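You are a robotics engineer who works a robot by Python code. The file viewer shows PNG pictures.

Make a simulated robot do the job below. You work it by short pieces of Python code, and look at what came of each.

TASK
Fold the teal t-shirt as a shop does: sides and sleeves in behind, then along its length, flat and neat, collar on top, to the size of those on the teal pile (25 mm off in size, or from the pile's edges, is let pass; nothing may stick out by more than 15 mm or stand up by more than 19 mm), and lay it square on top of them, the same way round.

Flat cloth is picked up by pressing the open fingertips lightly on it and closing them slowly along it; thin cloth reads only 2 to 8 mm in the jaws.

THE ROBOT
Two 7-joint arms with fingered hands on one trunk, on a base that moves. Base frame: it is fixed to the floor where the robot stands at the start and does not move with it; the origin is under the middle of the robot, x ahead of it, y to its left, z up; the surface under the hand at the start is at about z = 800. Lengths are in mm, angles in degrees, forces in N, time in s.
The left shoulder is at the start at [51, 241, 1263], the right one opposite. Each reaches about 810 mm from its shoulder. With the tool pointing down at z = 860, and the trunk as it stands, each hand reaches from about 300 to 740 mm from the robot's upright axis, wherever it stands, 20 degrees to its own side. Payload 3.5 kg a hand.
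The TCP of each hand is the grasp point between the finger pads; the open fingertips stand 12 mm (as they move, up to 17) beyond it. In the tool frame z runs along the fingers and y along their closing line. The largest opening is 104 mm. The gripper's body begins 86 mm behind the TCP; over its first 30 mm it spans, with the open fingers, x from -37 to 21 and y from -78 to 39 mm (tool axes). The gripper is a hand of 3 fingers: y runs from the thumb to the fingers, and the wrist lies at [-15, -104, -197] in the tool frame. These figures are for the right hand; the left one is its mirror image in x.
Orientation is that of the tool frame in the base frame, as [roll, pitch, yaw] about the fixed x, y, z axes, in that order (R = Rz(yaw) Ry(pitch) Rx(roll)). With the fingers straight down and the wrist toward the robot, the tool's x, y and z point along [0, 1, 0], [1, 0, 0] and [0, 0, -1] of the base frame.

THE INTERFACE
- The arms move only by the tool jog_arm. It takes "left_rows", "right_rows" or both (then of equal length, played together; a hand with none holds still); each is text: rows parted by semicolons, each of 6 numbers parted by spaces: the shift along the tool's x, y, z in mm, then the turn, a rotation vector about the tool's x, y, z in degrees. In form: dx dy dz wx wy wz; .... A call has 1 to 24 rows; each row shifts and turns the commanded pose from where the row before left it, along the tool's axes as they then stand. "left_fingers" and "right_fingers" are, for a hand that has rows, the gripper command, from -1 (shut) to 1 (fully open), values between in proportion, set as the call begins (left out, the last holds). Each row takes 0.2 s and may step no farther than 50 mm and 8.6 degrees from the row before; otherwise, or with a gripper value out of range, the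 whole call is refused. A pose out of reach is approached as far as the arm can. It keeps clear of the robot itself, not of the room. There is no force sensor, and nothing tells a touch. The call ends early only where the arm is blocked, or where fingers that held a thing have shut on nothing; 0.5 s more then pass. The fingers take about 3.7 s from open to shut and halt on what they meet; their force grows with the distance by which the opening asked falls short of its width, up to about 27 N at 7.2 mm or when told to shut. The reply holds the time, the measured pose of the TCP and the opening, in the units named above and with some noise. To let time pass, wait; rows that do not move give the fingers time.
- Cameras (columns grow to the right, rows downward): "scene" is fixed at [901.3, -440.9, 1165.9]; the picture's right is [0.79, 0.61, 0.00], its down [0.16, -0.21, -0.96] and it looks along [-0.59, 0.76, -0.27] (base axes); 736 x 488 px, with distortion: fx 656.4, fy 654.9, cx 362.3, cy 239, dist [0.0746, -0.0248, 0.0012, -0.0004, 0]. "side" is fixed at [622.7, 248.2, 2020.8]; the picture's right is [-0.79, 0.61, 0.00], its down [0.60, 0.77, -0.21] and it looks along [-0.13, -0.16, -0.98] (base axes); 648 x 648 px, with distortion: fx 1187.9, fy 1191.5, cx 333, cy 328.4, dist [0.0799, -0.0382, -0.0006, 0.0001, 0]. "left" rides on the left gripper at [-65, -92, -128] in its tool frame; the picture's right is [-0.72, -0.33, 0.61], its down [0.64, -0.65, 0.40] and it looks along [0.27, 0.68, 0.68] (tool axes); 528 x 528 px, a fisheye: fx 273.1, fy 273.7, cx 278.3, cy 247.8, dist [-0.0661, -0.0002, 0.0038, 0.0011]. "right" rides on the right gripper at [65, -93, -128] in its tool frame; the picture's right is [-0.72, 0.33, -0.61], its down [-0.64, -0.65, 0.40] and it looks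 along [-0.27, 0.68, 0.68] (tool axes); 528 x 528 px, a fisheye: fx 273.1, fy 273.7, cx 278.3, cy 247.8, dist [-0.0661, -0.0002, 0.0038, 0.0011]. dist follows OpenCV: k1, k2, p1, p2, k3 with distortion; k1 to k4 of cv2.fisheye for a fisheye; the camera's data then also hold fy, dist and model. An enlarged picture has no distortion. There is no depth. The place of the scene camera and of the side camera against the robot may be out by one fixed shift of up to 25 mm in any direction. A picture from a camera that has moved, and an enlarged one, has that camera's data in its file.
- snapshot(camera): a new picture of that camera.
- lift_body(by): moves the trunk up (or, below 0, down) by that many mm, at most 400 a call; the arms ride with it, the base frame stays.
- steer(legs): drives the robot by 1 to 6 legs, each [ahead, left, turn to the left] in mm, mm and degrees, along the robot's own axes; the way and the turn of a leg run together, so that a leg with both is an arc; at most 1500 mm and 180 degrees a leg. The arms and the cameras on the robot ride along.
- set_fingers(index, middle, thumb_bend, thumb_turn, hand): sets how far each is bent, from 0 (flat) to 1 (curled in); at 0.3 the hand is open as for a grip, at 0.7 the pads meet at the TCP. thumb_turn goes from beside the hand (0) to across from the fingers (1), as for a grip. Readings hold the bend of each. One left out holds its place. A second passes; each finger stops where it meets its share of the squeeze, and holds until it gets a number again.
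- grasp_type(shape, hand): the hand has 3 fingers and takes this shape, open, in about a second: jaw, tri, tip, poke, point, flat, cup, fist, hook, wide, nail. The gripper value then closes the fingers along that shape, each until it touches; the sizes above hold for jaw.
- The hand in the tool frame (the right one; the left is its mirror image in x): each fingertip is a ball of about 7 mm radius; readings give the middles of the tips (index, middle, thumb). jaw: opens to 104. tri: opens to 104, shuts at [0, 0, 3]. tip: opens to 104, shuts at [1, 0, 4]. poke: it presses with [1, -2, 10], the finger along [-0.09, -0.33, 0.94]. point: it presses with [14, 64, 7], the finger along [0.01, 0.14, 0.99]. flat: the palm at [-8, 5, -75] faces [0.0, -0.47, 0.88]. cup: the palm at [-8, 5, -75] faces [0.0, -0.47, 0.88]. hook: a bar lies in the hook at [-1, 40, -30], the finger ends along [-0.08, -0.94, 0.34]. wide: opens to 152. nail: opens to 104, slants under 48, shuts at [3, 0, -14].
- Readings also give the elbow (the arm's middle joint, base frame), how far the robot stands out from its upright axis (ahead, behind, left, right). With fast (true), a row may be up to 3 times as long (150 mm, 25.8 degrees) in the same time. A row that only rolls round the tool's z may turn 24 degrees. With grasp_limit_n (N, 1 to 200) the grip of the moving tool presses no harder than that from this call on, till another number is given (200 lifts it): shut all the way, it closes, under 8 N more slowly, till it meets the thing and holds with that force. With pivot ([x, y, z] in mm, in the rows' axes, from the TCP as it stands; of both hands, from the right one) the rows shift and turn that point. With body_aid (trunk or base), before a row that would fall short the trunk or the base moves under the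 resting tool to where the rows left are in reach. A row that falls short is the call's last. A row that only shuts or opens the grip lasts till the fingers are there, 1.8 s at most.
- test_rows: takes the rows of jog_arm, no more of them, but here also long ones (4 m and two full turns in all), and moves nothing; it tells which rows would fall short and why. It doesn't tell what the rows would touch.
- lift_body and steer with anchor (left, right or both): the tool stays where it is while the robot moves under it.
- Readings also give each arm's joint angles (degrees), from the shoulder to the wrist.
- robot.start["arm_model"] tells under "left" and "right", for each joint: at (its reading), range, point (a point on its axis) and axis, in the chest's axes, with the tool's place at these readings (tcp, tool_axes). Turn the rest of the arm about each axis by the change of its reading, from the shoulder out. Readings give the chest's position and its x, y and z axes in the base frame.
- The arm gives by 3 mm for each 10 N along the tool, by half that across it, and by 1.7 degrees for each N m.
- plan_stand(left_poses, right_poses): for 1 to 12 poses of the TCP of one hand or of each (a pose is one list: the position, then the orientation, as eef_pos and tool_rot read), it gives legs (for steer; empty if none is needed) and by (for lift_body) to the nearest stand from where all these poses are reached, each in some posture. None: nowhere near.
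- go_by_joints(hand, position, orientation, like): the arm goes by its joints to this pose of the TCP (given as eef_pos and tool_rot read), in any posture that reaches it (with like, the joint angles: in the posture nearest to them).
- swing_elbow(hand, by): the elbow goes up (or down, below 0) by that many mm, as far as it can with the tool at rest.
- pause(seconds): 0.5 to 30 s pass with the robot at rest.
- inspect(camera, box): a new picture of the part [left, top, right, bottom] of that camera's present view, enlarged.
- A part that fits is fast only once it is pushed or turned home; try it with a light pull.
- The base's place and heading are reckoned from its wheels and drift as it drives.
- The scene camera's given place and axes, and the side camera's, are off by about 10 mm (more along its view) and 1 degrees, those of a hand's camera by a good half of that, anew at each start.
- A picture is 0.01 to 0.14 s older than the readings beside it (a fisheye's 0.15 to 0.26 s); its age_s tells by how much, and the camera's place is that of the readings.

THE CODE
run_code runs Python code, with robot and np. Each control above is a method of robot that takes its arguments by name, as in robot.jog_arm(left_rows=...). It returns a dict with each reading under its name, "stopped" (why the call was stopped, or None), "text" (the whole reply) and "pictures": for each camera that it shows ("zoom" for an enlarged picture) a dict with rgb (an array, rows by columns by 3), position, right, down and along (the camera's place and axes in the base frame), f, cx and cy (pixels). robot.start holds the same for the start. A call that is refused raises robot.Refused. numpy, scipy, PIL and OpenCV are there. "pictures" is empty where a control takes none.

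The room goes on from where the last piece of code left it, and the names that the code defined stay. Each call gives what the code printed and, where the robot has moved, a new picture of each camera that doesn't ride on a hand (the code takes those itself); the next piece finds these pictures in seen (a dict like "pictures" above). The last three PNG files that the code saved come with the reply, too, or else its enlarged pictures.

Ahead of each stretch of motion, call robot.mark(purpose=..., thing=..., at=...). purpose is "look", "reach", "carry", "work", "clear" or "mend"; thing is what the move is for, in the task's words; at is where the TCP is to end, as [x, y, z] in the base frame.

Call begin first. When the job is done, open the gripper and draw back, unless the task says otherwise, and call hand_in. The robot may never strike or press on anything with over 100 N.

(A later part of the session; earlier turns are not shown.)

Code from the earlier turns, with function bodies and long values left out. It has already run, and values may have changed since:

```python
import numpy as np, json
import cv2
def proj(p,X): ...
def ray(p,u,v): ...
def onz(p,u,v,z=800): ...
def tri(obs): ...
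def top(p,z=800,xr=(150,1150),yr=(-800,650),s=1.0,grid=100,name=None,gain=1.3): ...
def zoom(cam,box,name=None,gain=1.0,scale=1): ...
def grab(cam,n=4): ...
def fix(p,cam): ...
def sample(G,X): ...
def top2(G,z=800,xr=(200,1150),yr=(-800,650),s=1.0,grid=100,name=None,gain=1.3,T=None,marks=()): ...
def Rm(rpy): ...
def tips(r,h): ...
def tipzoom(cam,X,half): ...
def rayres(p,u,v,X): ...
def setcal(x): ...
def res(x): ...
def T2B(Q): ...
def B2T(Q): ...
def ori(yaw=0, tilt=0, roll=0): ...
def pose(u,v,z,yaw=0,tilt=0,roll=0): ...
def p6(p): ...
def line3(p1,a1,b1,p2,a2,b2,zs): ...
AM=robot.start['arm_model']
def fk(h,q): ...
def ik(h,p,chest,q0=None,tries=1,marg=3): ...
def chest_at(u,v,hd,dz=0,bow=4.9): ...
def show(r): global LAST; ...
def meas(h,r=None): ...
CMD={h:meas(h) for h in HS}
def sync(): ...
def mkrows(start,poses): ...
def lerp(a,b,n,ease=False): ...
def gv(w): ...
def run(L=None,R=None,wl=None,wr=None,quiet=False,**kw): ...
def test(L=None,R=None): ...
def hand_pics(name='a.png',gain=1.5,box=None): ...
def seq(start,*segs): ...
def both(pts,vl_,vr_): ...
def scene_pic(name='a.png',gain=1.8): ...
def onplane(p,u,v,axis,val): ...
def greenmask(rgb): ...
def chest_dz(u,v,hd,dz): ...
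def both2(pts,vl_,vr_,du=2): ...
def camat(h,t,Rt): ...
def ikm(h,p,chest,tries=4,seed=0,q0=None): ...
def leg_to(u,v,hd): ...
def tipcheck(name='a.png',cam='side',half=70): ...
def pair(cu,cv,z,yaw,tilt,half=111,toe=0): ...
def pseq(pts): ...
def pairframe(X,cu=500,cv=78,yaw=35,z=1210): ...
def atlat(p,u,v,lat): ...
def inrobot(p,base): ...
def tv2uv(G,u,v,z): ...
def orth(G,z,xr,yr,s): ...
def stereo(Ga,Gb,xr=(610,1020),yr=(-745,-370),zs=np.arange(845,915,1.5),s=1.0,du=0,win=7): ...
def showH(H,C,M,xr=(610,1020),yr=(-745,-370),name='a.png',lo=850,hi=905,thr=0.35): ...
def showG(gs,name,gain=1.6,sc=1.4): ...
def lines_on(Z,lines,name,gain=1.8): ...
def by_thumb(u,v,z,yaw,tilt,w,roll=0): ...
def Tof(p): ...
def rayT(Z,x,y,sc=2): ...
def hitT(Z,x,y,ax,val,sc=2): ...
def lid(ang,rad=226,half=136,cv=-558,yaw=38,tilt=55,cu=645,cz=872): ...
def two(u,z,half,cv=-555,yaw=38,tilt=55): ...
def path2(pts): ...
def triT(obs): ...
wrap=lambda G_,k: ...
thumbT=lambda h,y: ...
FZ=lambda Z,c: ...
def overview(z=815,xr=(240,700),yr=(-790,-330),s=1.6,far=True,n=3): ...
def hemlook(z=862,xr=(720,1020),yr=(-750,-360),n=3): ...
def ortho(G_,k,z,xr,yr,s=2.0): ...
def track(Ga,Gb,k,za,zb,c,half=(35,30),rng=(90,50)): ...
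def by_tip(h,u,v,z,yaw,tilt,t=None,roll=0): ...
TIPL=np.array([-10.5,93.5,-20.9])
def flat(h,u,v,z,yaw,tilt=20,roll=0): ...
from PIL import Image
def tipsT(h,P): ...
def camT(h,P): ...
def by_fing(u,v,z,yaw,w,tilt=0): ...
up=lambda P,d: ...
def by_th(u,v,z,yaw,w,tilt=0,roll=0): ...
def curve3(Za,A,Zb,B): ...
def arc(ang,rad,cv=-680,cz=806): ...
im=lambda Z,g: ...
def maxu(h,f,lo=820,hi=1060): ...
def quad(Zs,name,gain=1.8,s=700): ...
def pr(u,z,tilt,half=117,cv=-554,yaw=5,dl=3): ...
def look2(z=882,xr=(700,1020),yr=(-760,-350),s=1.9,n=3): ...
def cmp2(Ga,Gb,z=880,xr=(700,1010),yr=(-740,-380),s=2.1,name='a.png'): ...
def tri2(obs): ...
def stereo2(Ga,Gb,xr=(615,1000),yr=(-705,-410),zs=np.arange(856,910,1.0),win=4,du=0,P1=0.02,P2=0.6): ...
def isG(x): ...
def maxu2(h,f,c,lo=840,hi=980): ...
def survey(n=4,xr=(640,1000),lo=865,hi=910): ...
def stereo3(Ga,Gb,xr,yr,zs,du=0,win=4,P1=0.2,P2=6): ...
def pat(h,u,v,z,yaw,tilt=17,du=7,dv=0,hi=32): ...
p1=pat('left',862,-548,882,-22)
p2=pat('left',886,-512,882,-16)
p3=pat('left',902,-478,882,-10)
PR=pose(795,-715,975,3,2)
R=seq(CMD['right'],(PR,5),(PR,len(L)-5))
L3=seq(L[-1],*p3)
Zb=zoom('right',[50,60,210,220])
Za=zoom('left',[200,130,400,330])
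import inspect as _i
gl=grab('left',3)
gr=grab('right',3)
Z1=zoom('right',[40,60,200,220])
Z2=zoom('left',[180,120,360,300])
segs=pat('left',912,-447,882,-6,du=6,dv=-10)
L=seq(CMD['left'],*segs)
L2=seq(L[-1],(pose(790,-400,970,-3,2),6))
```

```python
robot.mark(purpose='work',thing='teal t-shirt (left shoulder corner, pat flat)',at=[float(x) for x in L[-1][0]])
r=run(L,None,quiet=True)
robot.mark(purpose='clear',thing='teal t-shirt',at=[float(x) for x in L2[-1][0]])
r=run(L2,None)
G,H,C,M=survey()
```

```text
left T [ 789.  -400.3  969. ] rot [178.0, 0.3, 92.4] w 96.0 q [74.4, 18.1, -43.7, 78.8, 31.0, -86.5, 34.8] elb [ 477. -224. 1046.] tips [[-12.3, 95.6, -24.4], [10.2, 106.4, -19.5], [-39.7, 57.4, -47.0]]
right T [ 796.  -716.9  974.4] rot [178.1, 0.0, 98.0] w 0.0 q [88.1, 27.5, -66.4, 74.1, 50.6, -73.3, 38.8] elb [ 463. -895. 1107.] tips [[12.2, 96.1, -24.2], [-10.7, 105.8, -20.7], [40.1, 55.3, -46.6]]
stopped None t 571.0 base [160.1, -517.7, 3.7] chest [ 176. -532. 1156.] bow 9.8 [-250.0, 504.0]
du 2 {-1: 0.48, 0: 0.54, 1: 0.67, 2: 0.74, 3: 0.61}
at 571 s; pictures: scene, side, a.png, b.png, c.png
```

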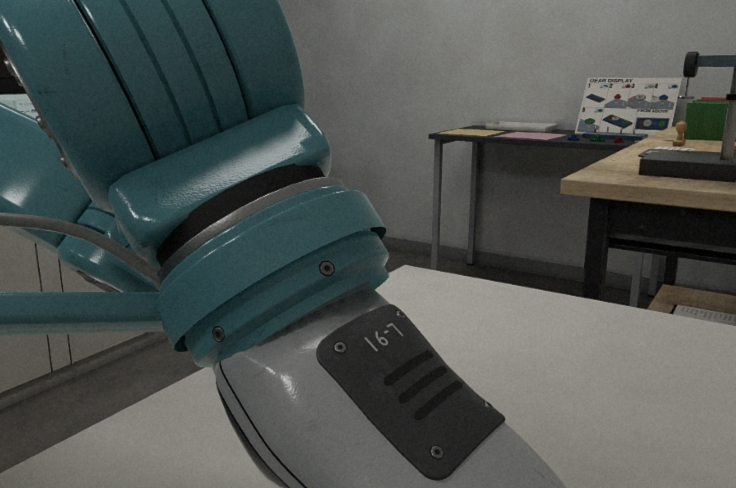

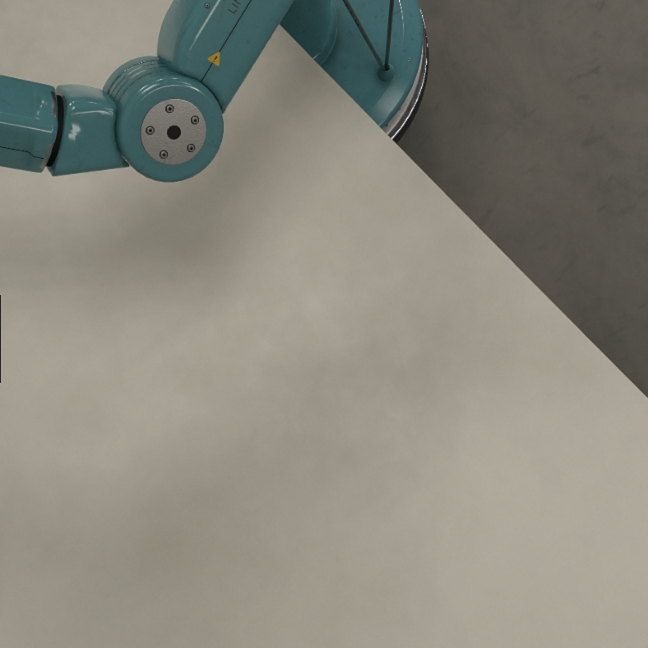

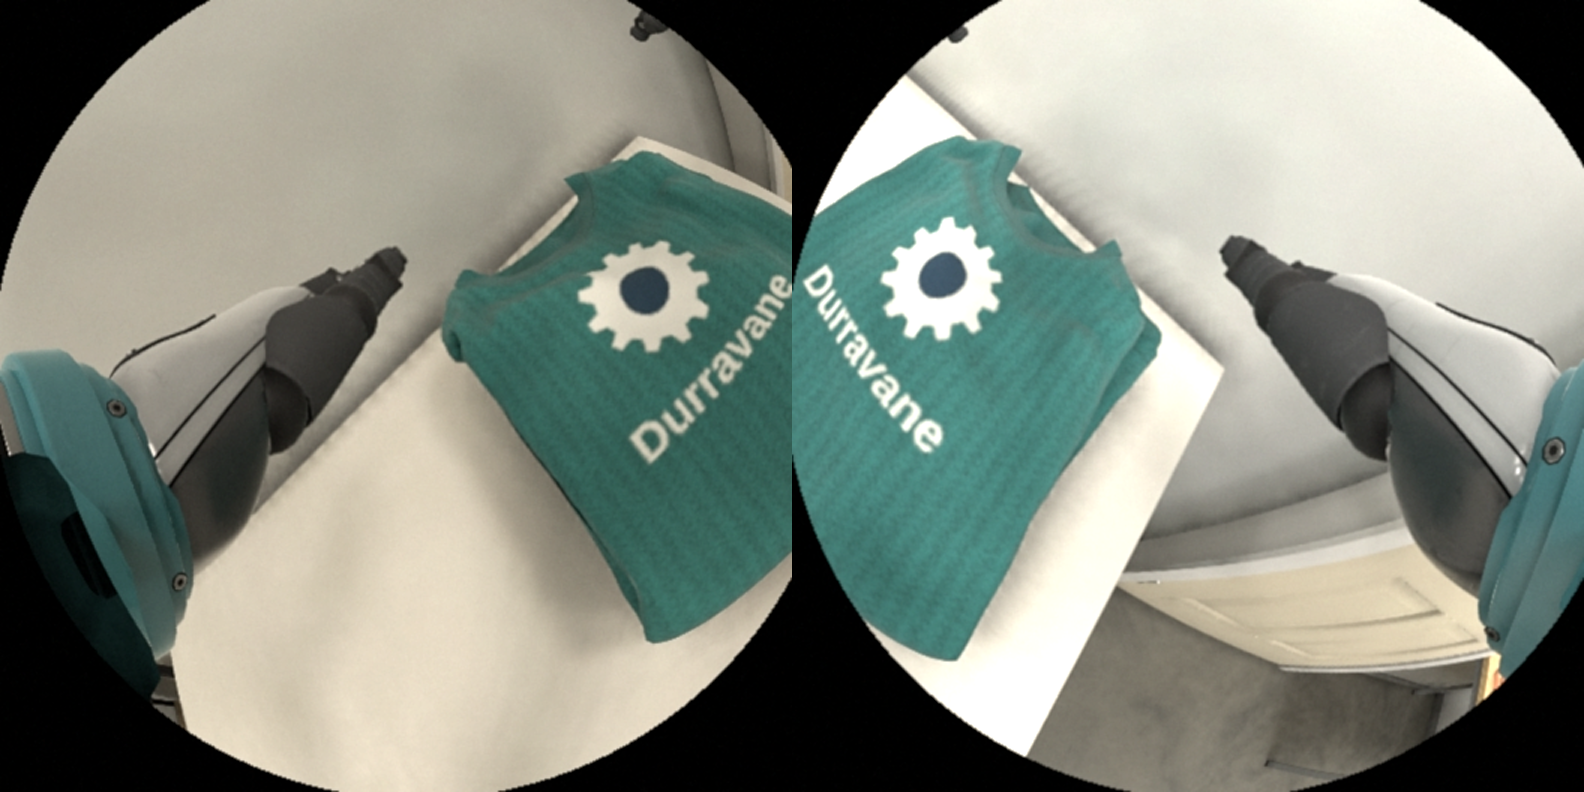

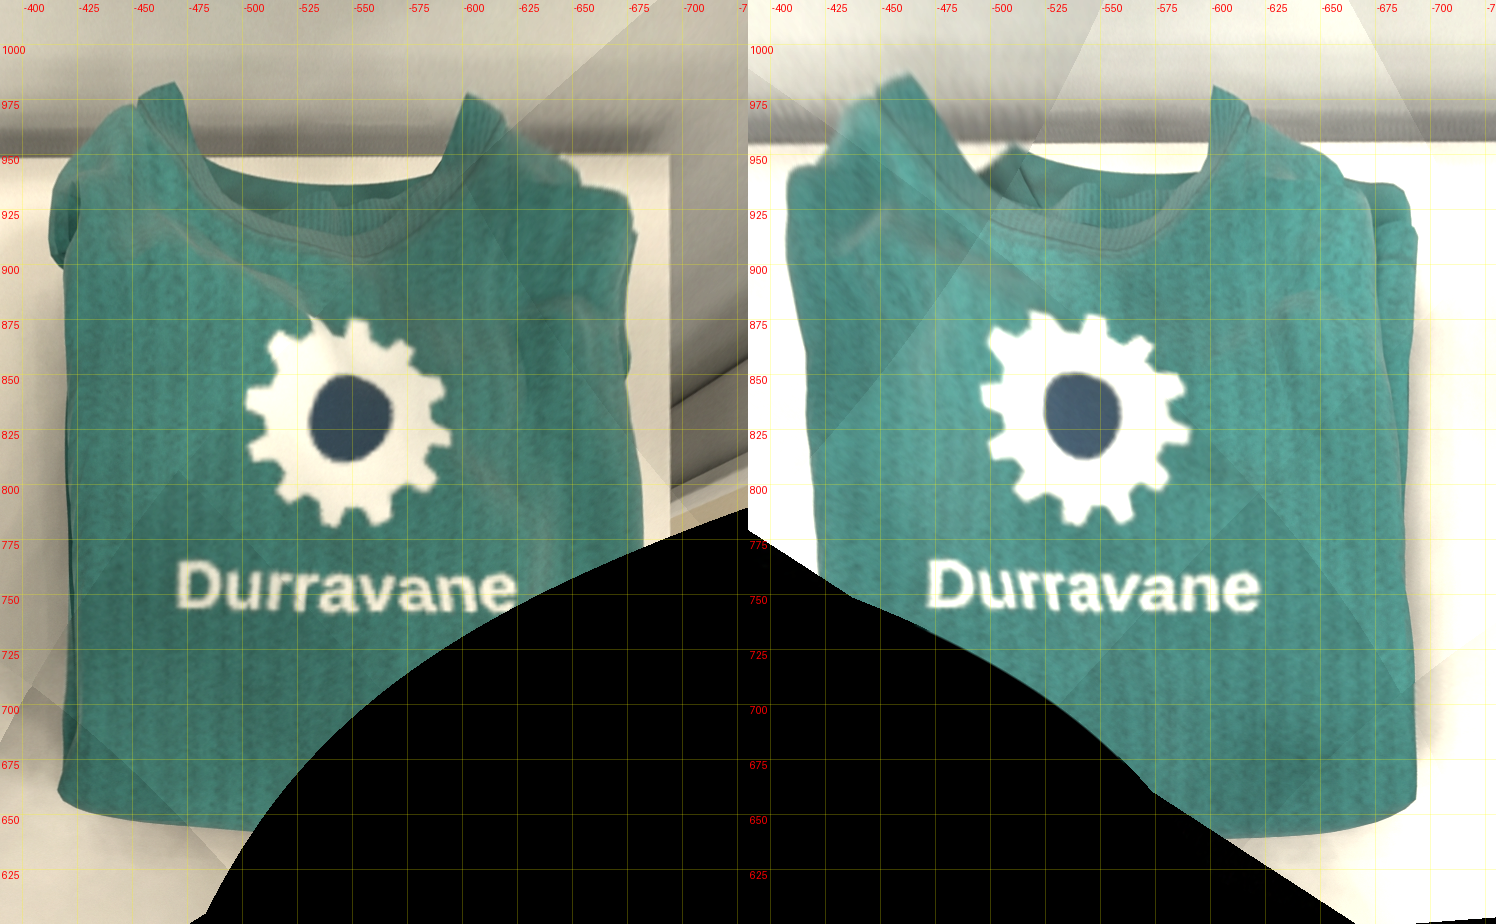

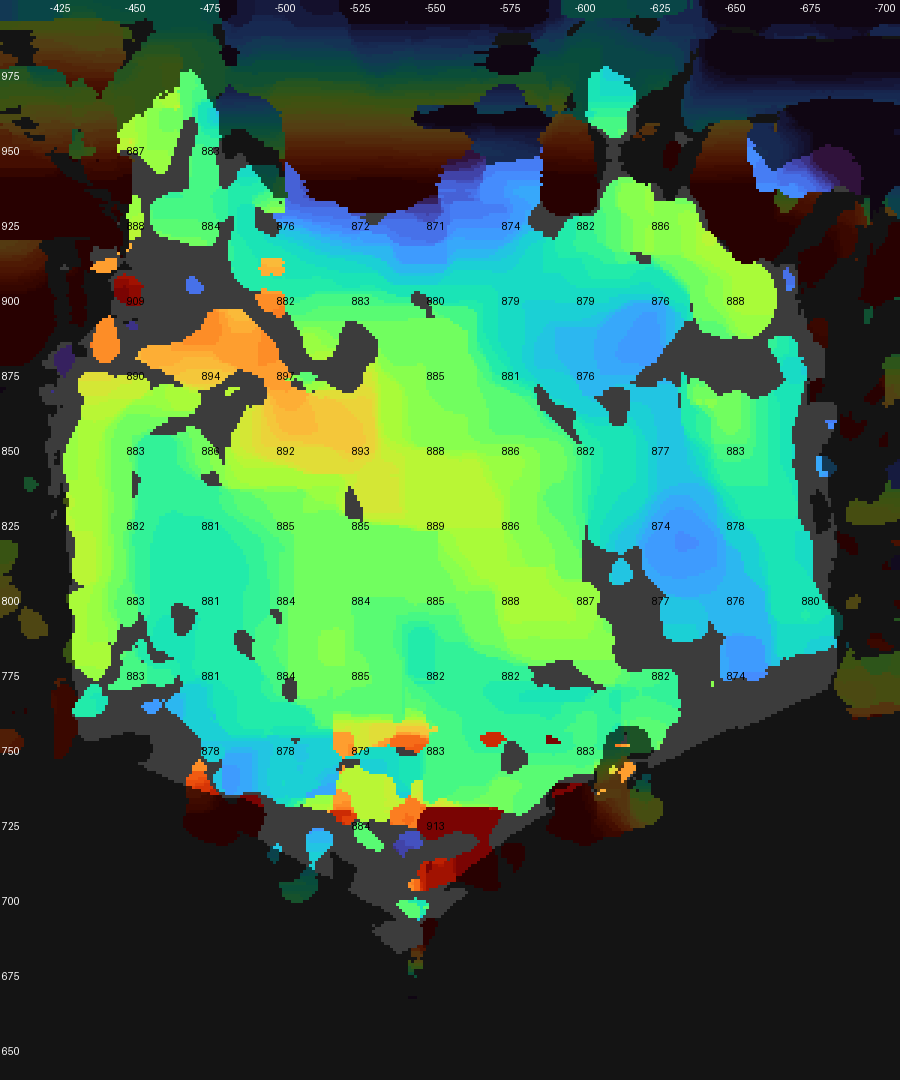

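```python
G5=G
xr=(760,1000); yr=(-705,-405); zs=np.arange(862,920,1.0)
res={}
for du in [1,2,3,4]:
    Hh,Cc,Mm=stereo3(G['left'],G['right'],xr,yr,zs,du=du)
    res[du]=(Hh,Cc,Mm)
    sub=(slice(1000-960,1000-860),slice(15,120))
    print(du,Cc[Mm].mean(),Cc[sub][Mm[sub]].mean())
showH(*res[2],xr,yr,'a.png',lo=865,hi=910,thr=0.3)
showH(*res[3],xr,yr,'b.png',lo=865,hi=910,thr=0.3)
Z1=zoom('left',[280,150,420,290]); Z2=zoom('right',[60,70,200,210])
quad([Z1,Z2],'c.png',1.8,s=792)
```

```text
1 0.553635 0.39691022
2 0.5913438 0.47014052
3 0.48194626 0.48179743
4 0.40134808 0.41200113
at 571 s; pictures: a.png, b.png, c.png
```

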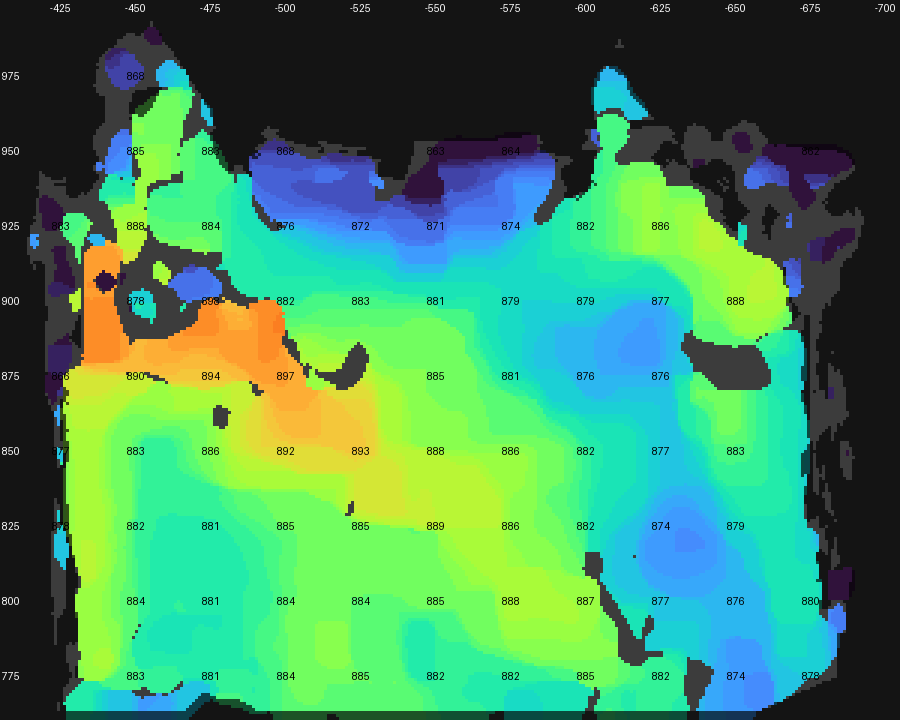

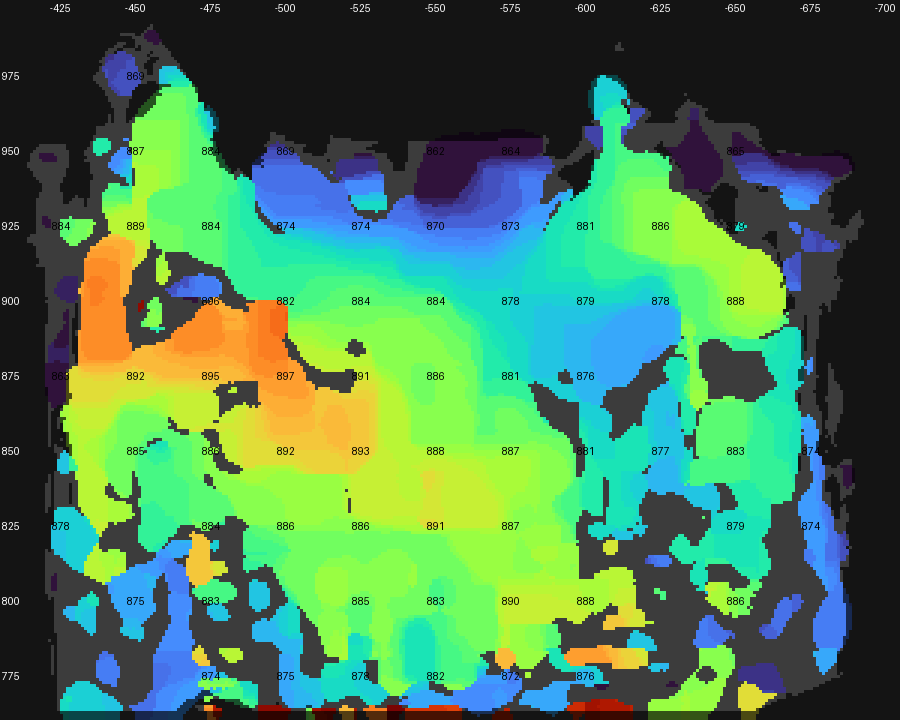

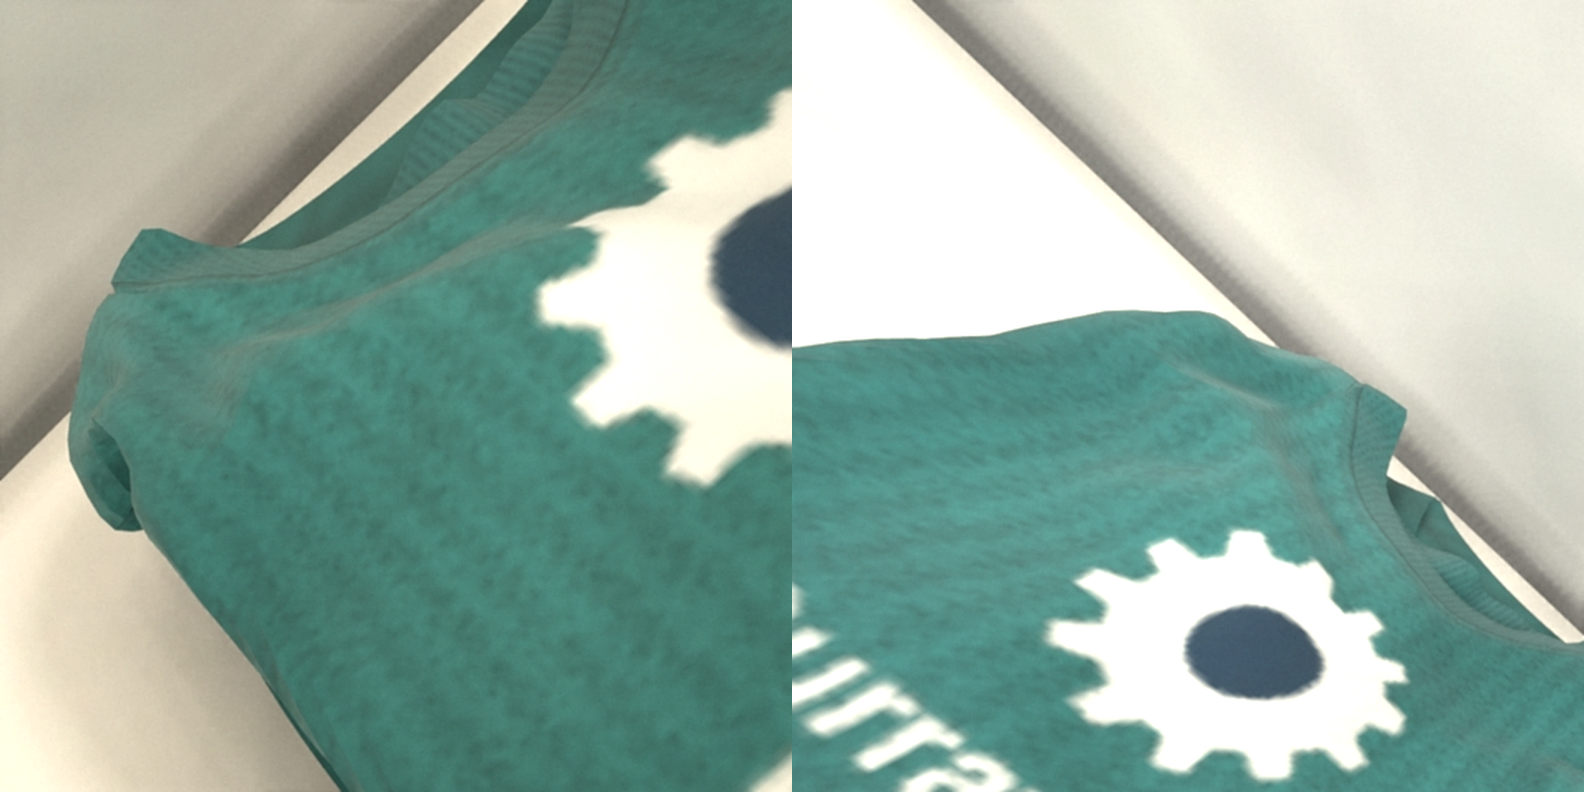

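```python
Z1=zoom('left',[280,170,360,250]); Z2=zoom('right',[90,80,170,160])
def enh(Z,g=2.2,s=792):
    im=np.array(Z['rgb']).astype(np.float32)
    im=cv2.resize(im,(s,s),interpolation=cv2.INTER_CUBIC)
    gch=im[...,1]
    lo,hi=np.percentile(gch[im[...,1]>im[...,0]*1.25],[0.5,99.8])
    return np.clip((gch-lo)/(hi-lo)*235,0,255).astype(np.uint8)
Image.fromarray(np.hstack([enh(Z1),enh(Z2)])).save('a.png')
print(camT('left',CMD['left']) if True else '')
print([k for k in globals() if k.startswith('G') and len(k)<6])
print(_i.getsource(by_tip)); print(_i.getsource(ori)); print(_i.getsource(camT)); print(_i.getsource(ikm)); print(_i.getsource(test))
```

```text
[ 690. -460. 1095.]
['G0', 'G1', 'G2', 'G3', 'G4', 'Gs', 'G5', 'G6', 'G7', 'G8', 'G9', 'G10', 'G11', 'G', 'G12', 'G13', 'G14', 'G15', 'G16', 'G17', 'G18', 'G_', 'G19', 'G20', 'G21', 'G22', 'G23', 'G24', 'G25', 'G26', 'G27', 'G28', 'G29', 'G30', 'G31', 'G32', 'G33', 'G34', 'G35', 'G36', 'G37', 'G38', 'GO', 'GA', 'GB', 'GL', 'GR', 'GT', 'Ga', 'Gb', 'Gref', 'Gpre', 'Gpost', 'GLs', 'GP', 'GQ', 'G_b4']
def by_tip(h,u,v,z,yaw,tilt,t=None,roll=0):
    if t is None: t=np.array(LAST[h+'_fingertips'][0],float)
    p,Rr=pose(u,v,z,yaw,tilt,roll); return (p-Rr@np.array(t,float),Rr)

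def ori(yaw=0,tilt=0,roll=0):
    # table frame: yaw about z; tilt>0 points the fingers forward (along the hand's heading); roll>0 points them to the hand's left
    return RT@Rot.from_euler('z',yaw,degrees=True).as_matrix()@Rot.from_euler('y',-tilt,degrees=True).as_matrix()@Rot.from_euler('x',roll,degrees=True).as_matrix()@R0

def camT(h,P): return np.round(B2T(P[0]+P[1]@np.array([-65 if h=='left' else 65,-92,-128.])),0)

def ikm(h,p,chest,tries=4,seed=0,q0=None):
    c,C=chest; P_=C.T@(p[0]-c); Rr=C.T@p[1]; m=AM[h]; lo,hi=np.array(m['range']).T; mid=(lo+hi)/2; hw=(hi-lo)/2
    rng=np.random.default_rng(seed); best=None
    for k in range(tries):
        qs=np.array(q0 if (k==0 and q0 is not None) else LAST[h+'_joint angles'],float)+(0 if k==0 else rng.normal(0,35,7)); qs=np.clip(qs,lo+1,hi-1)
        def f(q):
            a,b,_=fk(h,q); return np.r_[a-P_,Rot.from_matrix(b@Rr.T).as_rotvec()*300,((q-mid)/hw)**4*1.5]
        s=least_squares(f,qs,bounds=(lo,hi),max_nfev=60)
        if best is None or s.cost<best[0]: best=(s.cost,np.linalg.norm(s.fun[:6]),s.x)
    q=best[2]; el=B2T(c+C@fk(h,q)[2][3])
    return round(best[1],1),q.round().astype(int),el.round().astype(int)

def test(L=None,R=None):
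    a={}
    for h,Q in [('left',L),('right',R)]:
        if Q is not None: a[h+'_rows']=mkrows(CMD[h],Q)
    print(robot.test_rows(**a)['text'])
at 571 s; pictures: a.png
```

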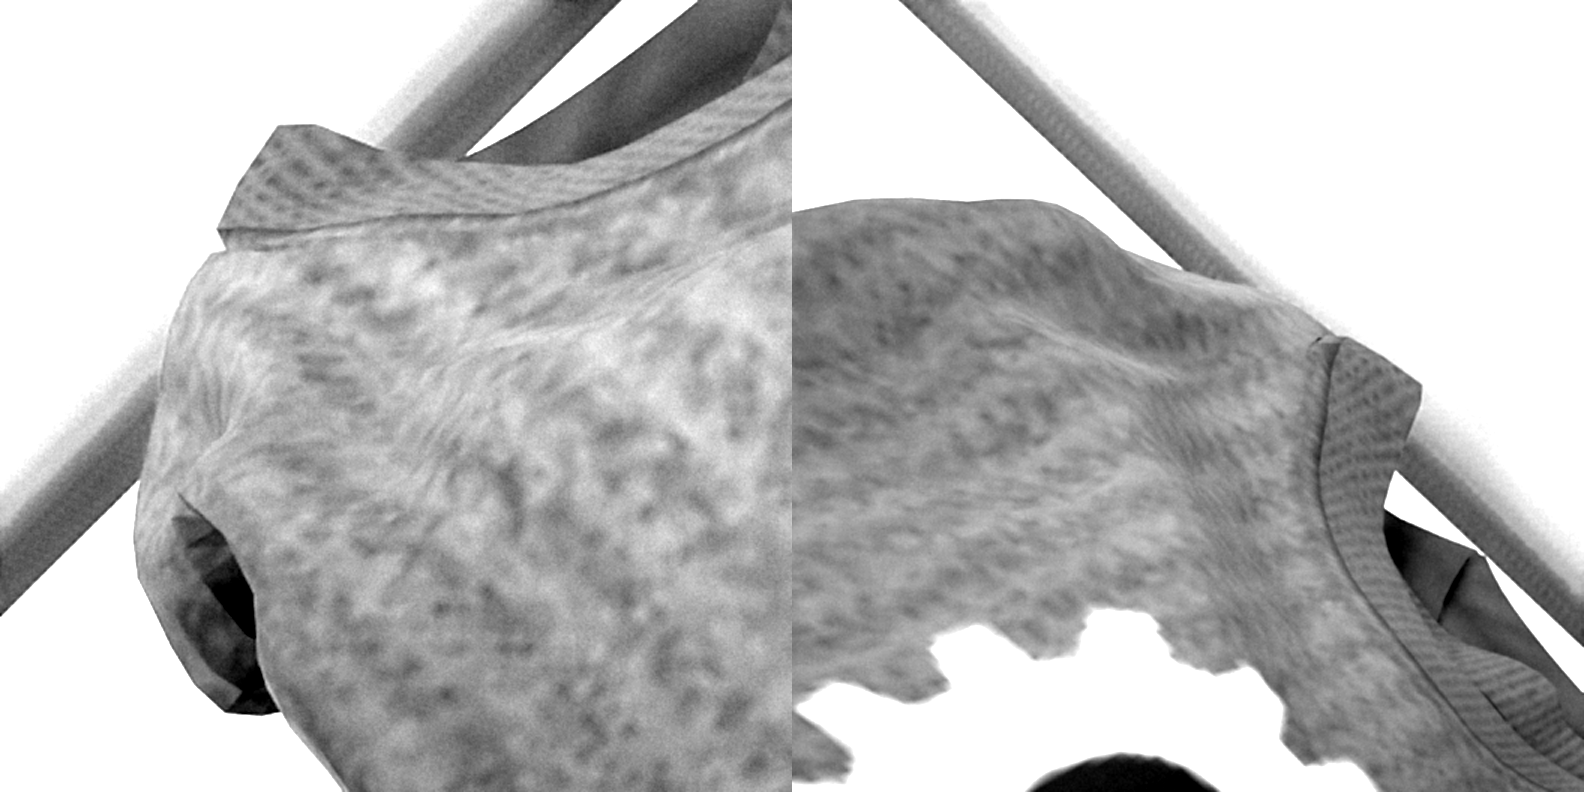

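```python
print(TIPL)
print(AM['left']['range'])
c=chest_dz(115,-530,-1,-108)
for yaw in [-30,-40,-50,-60]:
    for (u,v) in [(820,-395),(880,-480),(945,-490),(950,-410)]:
        P=flat('left',u,v,880,yaw,24)
        print(yaw,(u,v),ikm('left',P,c),camT('left',P))
```

```text
[-10.5  93.5 -20.9]
[[-66.0, 170.0], [-23.0, 147.0], [-147.0, 147.0], [2.0, 144.0], [-164.0, 164.0], [-115.0, 115.0], [-172.0, 172.0]]
-30 (820, -395) (np.float64(0.0), array([ 45,  38, -43,  87,  49, -32,   2]), array([ 364, -122,  964])) [ 608. -336.  902.]
-30 (880, -480) (np.float64(0.0), array([ 63,  25, -62,  67,  45, -26,  13]), array([ 436, -189,  996])) [ 668. -421.  902.]
-30 (945, -490) (np.float64(0.0), array([ 73,   7, -58,  28,  85, -21, -36]), array([ 475, -282, 1032])) [ 733. -431.  902.]
-30 (950, -410) (np.float64(0.0), array([ 71,  10, -36,  22,  84, -31, -57]), array([ 474, -259, 1032])) [ 738. -351.  902.]
-40 (820, -395) (np.float64(0.0), array([ 44,  31, -29,  76,  71, -42, -35]), array([ 371, -149,  949])) [ 622. -300.  902.]
-40 (880, -480) (np.float64(0.0), array([ 61,  21, -48,  55,  77, -32, -34]), array([ 439, -209,  989])) [ 682. -385.  902.]
-40 (945, -490) (np.float64(17.5), array([ 76,   3, -41,  11,  99, -33, -73]), array([ 484, -301, 1055])) [ 747. -395.  902.]
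-40 (950, -410) (np.float64(23.9), array([ 76,   9, -32,  11,  95, -40, -78]), array([ 483, -262, 1056])) [ 752. -315.  902.]
-50 (820, -395) (np.float64(0.0), array([ 50,  27, -24,  62,  84, -53, -58]), array([ 398, -168,  962])) [ 641. -267.  902.]
-50 (880, -480) (np.float64(0.0), array([ 67,  11, -32,  32,  88, -46, -68]), array([ 463, -251, 1013])) [ 701. -352.  902.]
-50 (945, -490) (np.float64(45.0), array([ 77,   5, -39,  11, 101, -41, -81]), array([ 485, -290, 1058])) [ 766. -362.  902.]
-50 (950, -410) (np.float64(53.7), array([ 77,  11, -34,  11,  99, -47, -85]), array([ 483, -253, 1060])) [ 771. -282.  902.]
-60 (820, -395) (np.float64(0.0), array([ 62,  21, -21,  38,  89, -66, -79]), array([ 441, -195,  999])) [ 666. -238.  902.]
-60 (880, -480) (np.float64(23.6), array([ 76,   8, -33,  11,  98, -55, -89]), array([ 484, -272, 1056])) [ 726. -323.  902.]
-60 (945, -490) (np.float64(75.6), array([ 78,   6, -39,  11, 103, -48, -87]), array([ 487, -282, 1062])) [ 791. -333.  902.]
-60 (950, -410) (np.float64(85.6), array([ 77,  12, -33,  11,  99, -54, -90]), array([ 484, -247, 1064])) [ 796. -253.  902.]
at 571 s; pictures: none, as the robot has not moved
```

```python
G_r0=G
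def press(h,u,v,z,yaw,tilt=17,hi=34,hold=3,du=0,dv=0):
    a=flat(h,u,v,z,yaw,tilt); b=flat(h,u+du,v+dv,z,yaw,tilt)
    return [(up(a,hi),2),(a,3),(b,hold),(up(b,hi),2)]
sA=press('left',868,-515,877,-8)
sB=press('left',893,-478,877,0)
sC=press('left',901,-452,877,0)
sA[0]=(sA[0][0],6)
L=seq(CMD['left'],*sA[:3])
test(L,None)
print([camT('left',s[1][0]) for s in (sA,sB,sC)],camT('right',CMD['right']))
robot.mark(purpose='work',thing='teal t-shirt (press the ridge flat)',at=[float(x) for x in sC[1][0][0]])
r=run(L,None)
print(np.round(B2T(sA[1][0][0]),1)); print(np.round(tipsT('left',meas('left')),1) if True else '')
Z2=zoom('right',[60,70,200,210]); Z1=zoom('left',[180,120,360,300])
quad([Z1,Z2],'a.png',1.6,s=792)
```

```text
every row is in reach
left fingertips at the last pose, as now bent (base frame): [[912.0, -436.0, 881.0], [924.0, -414.0, 878.0], [867.0, -462.0, 891.0]]
[array([ 654., -540.,  925.]), array([ 684., -532.,  925.]), array([ 692., -506.,  925.])] [ 695. -655. 1100.]
left T [ 786.3 -493.7  829.8] rot [162.6, 0.2, 87.2] w 0.0 q [57.3, 11.8, -54.5, 77.0, 5.1, -59.1, 49.3] elb [ 435. -258.  963.] tips [[-11.4, 95.4, -23.8], [10.5, 106.2, -20.2], [-39.7, 57.4, -47.0]]
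right T [ 795.9 -716.9  974.3] rot [178.1, 0.0, 98.0] w 0.0 q [88.0, 27.4, -66.4, 73.9, 50.6, -73.1, 38.8] elb [ 462. -895. 1108.] tips [[12.2, 96.1, -24.2], [-10.7, 105.8, -20.7], [40.1, 55.3, -46.6]]
stopped None t 573.9 base [160.2, -517.7, 3.7] chest [ 175. -532. 1157.] bow 9.8 [-250.0, 504.0]
[ 787.  -493.   829.7]
[[ 868. -516.  881.]
 [ 882. -496.  881.]
 [ 821. -538.  892.]]
at 574 s; pictures: scene, side, a.png
```

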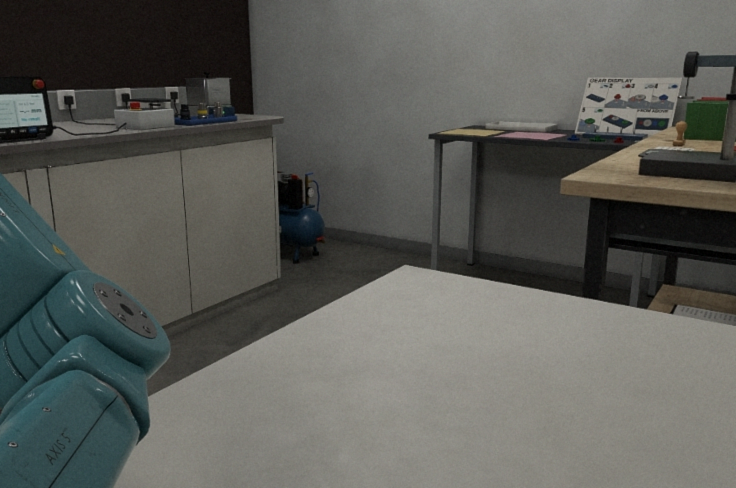

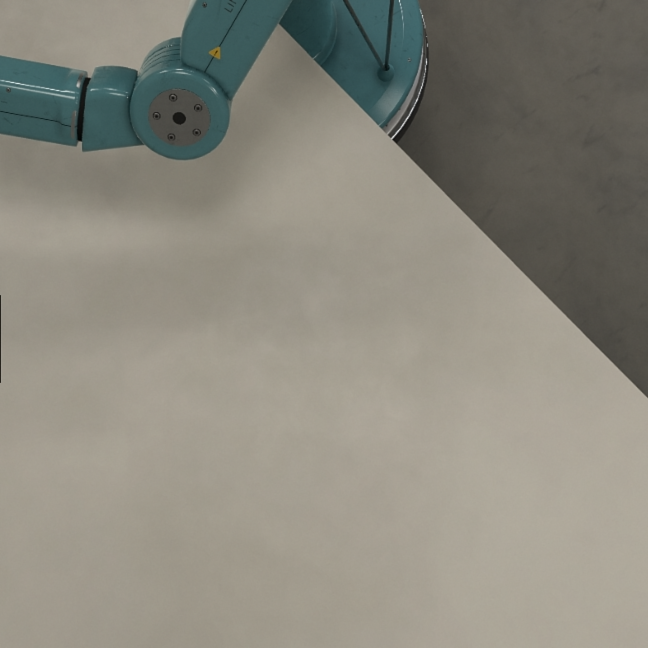

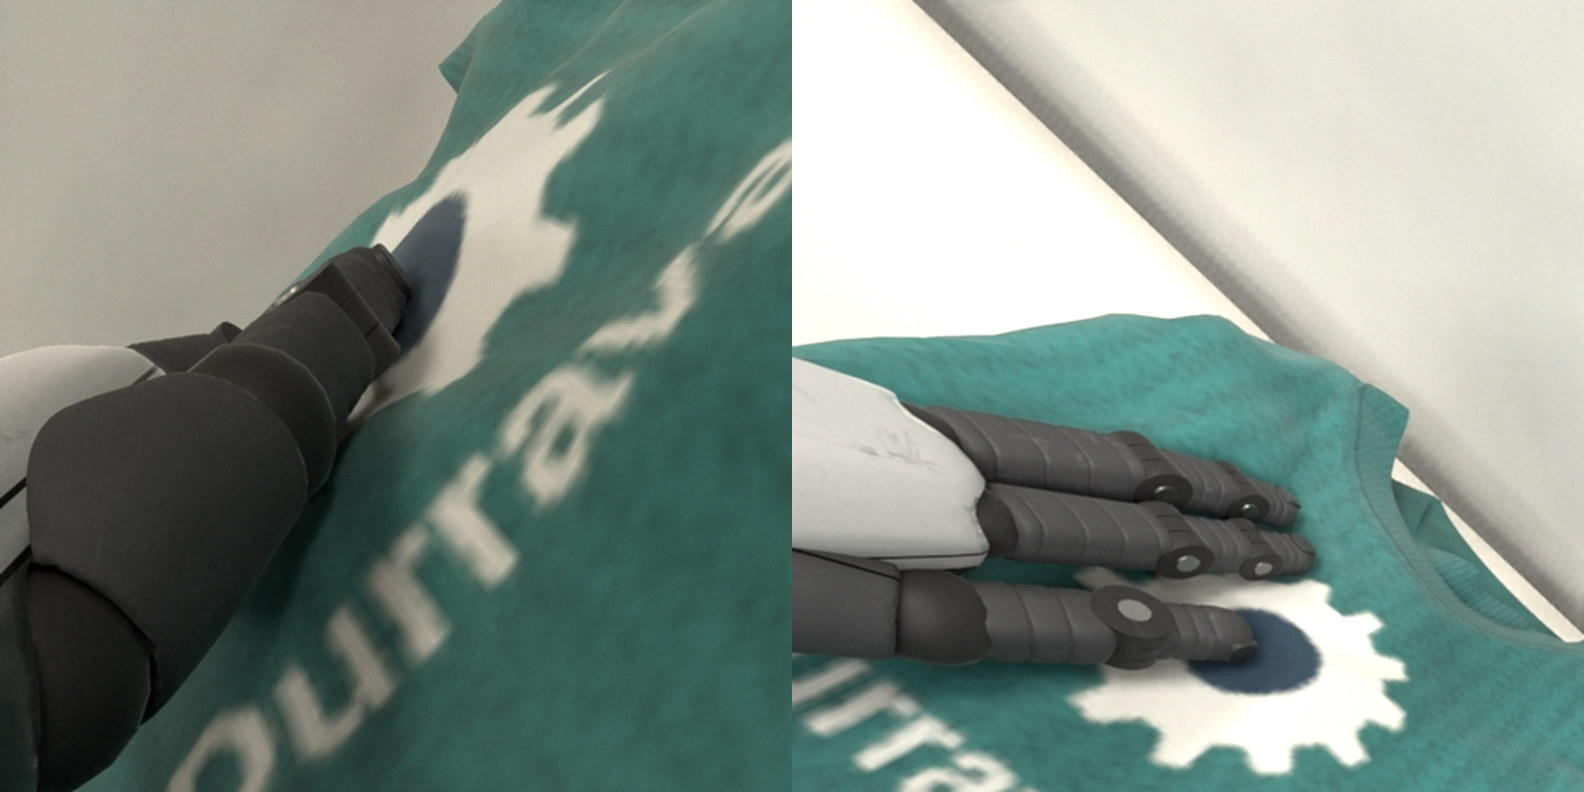

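```python
a=flat('left',868,-515,872,-8,17)
sB=press('left',892,-478,873,0,hi=38)
sC=press('left',900,-452,873,0,hi=38)
L=seq(CMD['left'],(a,1),(a,2),(up(a,38),2),*sB[:3])
r=run(L,None)
print(np.round(B2T(sB[1][0][0]),1)); print(np.round(tipsT('left',meas('left')),1))
L=seq(CMD['left'],sB[3],*sC[:3])
r=run(L,None)
print(np.round(B2T(sC[1][0][0]),1)); print(np.round(tipsT('left',meas('left')),1))
L=seq(CMD['left'],sC[3],(pose(790,-400,970,-3,2),6))
robot.mark(purpose='clear',thing='teal t-shirt',at=[float(x) for x in L[-1][0]])
r=run(L,None)
G={'left':grab('left',4),'right':grab('right',4)}
xr=(760,1000); yr=(-705,-405); zs=np.arange(862,920,1.0)
res={}
for du in [2,3]:
    res[du]=stereo3(G['left'],G['right'],xr,yr,zs,du=du); print(du,res[du][1][res[du][2]].mean())
showH(*res[2],xr,yr,'a.png',lo=865,hi=910,thr=0.3)
Z1=zoom('left',[280,150,420,290]); Z2=zoom('right',[60,70,200,210])
quad([Z1,Z2],'c.png',1.8,s=792)
Image.fromarray(np.hstack([np.array(top2(G[k],z=880,xr=(760,1020),yr=(-730,-390),s=2.2,grid=25,T=T2B,name=None,gain=1.8)) for k in ['left','right']])).save('b.png')
```

```text
left T [ 808.1 -467.6  826.1] rot [162.6, -0.1, 95.1] w 0.0 q [58.1, 9.6, -52.0, 70.9, 0.4, -60.5, 53.2] elb [ 438. -270.  966.] tips [[-12.1, 97.4, -27.6], [10.9, 106.9, -19.5], [-39.7, 57.4, -47.0]]
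right T [ 795.8 -716.9  974.5] rot [178.0, 0.0, 98.0] w 0.0 q [88.0, 27.4, -66.4, 74.0, 50.6, -73.1, 38.8] elb [ 462. -895. 1108.] tips [[12.2, 96.1, -24.2], [-10.7, 105.8, -20.7], [40.1, 55.3, -46.6]]
stopped None t 577.8 base [160.2, -517.7, 3.7] chest [ 175. -532. 1157.] bow 9.8 [-250.0, 504.0]
[ 808.7 -467.5  825.7]
[[ 893. -480.  882.]
 [ 904. -457.  877.]
 [ 849. -507.  888.]]
left T [ 815.9 -442.1  825.9] rot [162.7, 0.0, 95.1] w 0.0 q [58.2, 12.6, -51.1, 71.1, 2.9, -58.5, 51.4] elb [ 438. -253.  968.] tips [[-12.2, 96.6, -24.4], [10.9, 106.9, -19.5], [-39.7, 57.4, -47.0]]
right T [ 795.8 -716.9  974.5] rot [178.0, 0.0, 98.0] w 0.0 q [88.0, 27.4, -66.4, 74.0, 50.6, -73.1, 38.8] elb [ 462. -895. 1108.] tips [[12.2, 96.1, -24.2], [-10.7, 105.8, -20.7], [40.1, 55.3, -46.6]]
stopped None t 580.3 base [160.2, -517.7, 3.7] chest [ 175. -531. 1157.] bow 9.8 [-250.0, 504.0]
[ 816.7 -441.5  825.7]
[[ 901. -454.  878.]
 [ 912. -431.  876.]
 [ 857. -482.  888.]]
left T [ 788.9 -400.3  969.8] rot [178.0, 0.3, 92.1] w 0.0 q [73.9, 17.6, -42.4, 78.7, 30.3, -86.8, 33.7] elb [ 477. -226. 1044.] tips [[-12.2, 93.9, -20.4], [10.9, 106.9, -19.5], [-39.7, 57.4, -47.0]]
right T [ 796.  -716.8  974.4] rot [178.1, 0.0, 98.0] w 0.0 q [88.1, 27.5, -66.4, 74.0, 50.6, -73.2, 38.8] elb [ 462. -895. 1107.] tips [[12.2, 96.1, -24.2], [-10.7, 105.8, -20.7], [40.1, 55.3, -46.6]]
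stopped None t 582.4 base [160.1, -517.7, 3.7] chest [ 176. -531. 1156.] bow 9.8 [-250.0, 504.0]
2 0.5606818
3 0.38599867
at 582 s; pictures: scene, side, a.png, c.png, b.png
```

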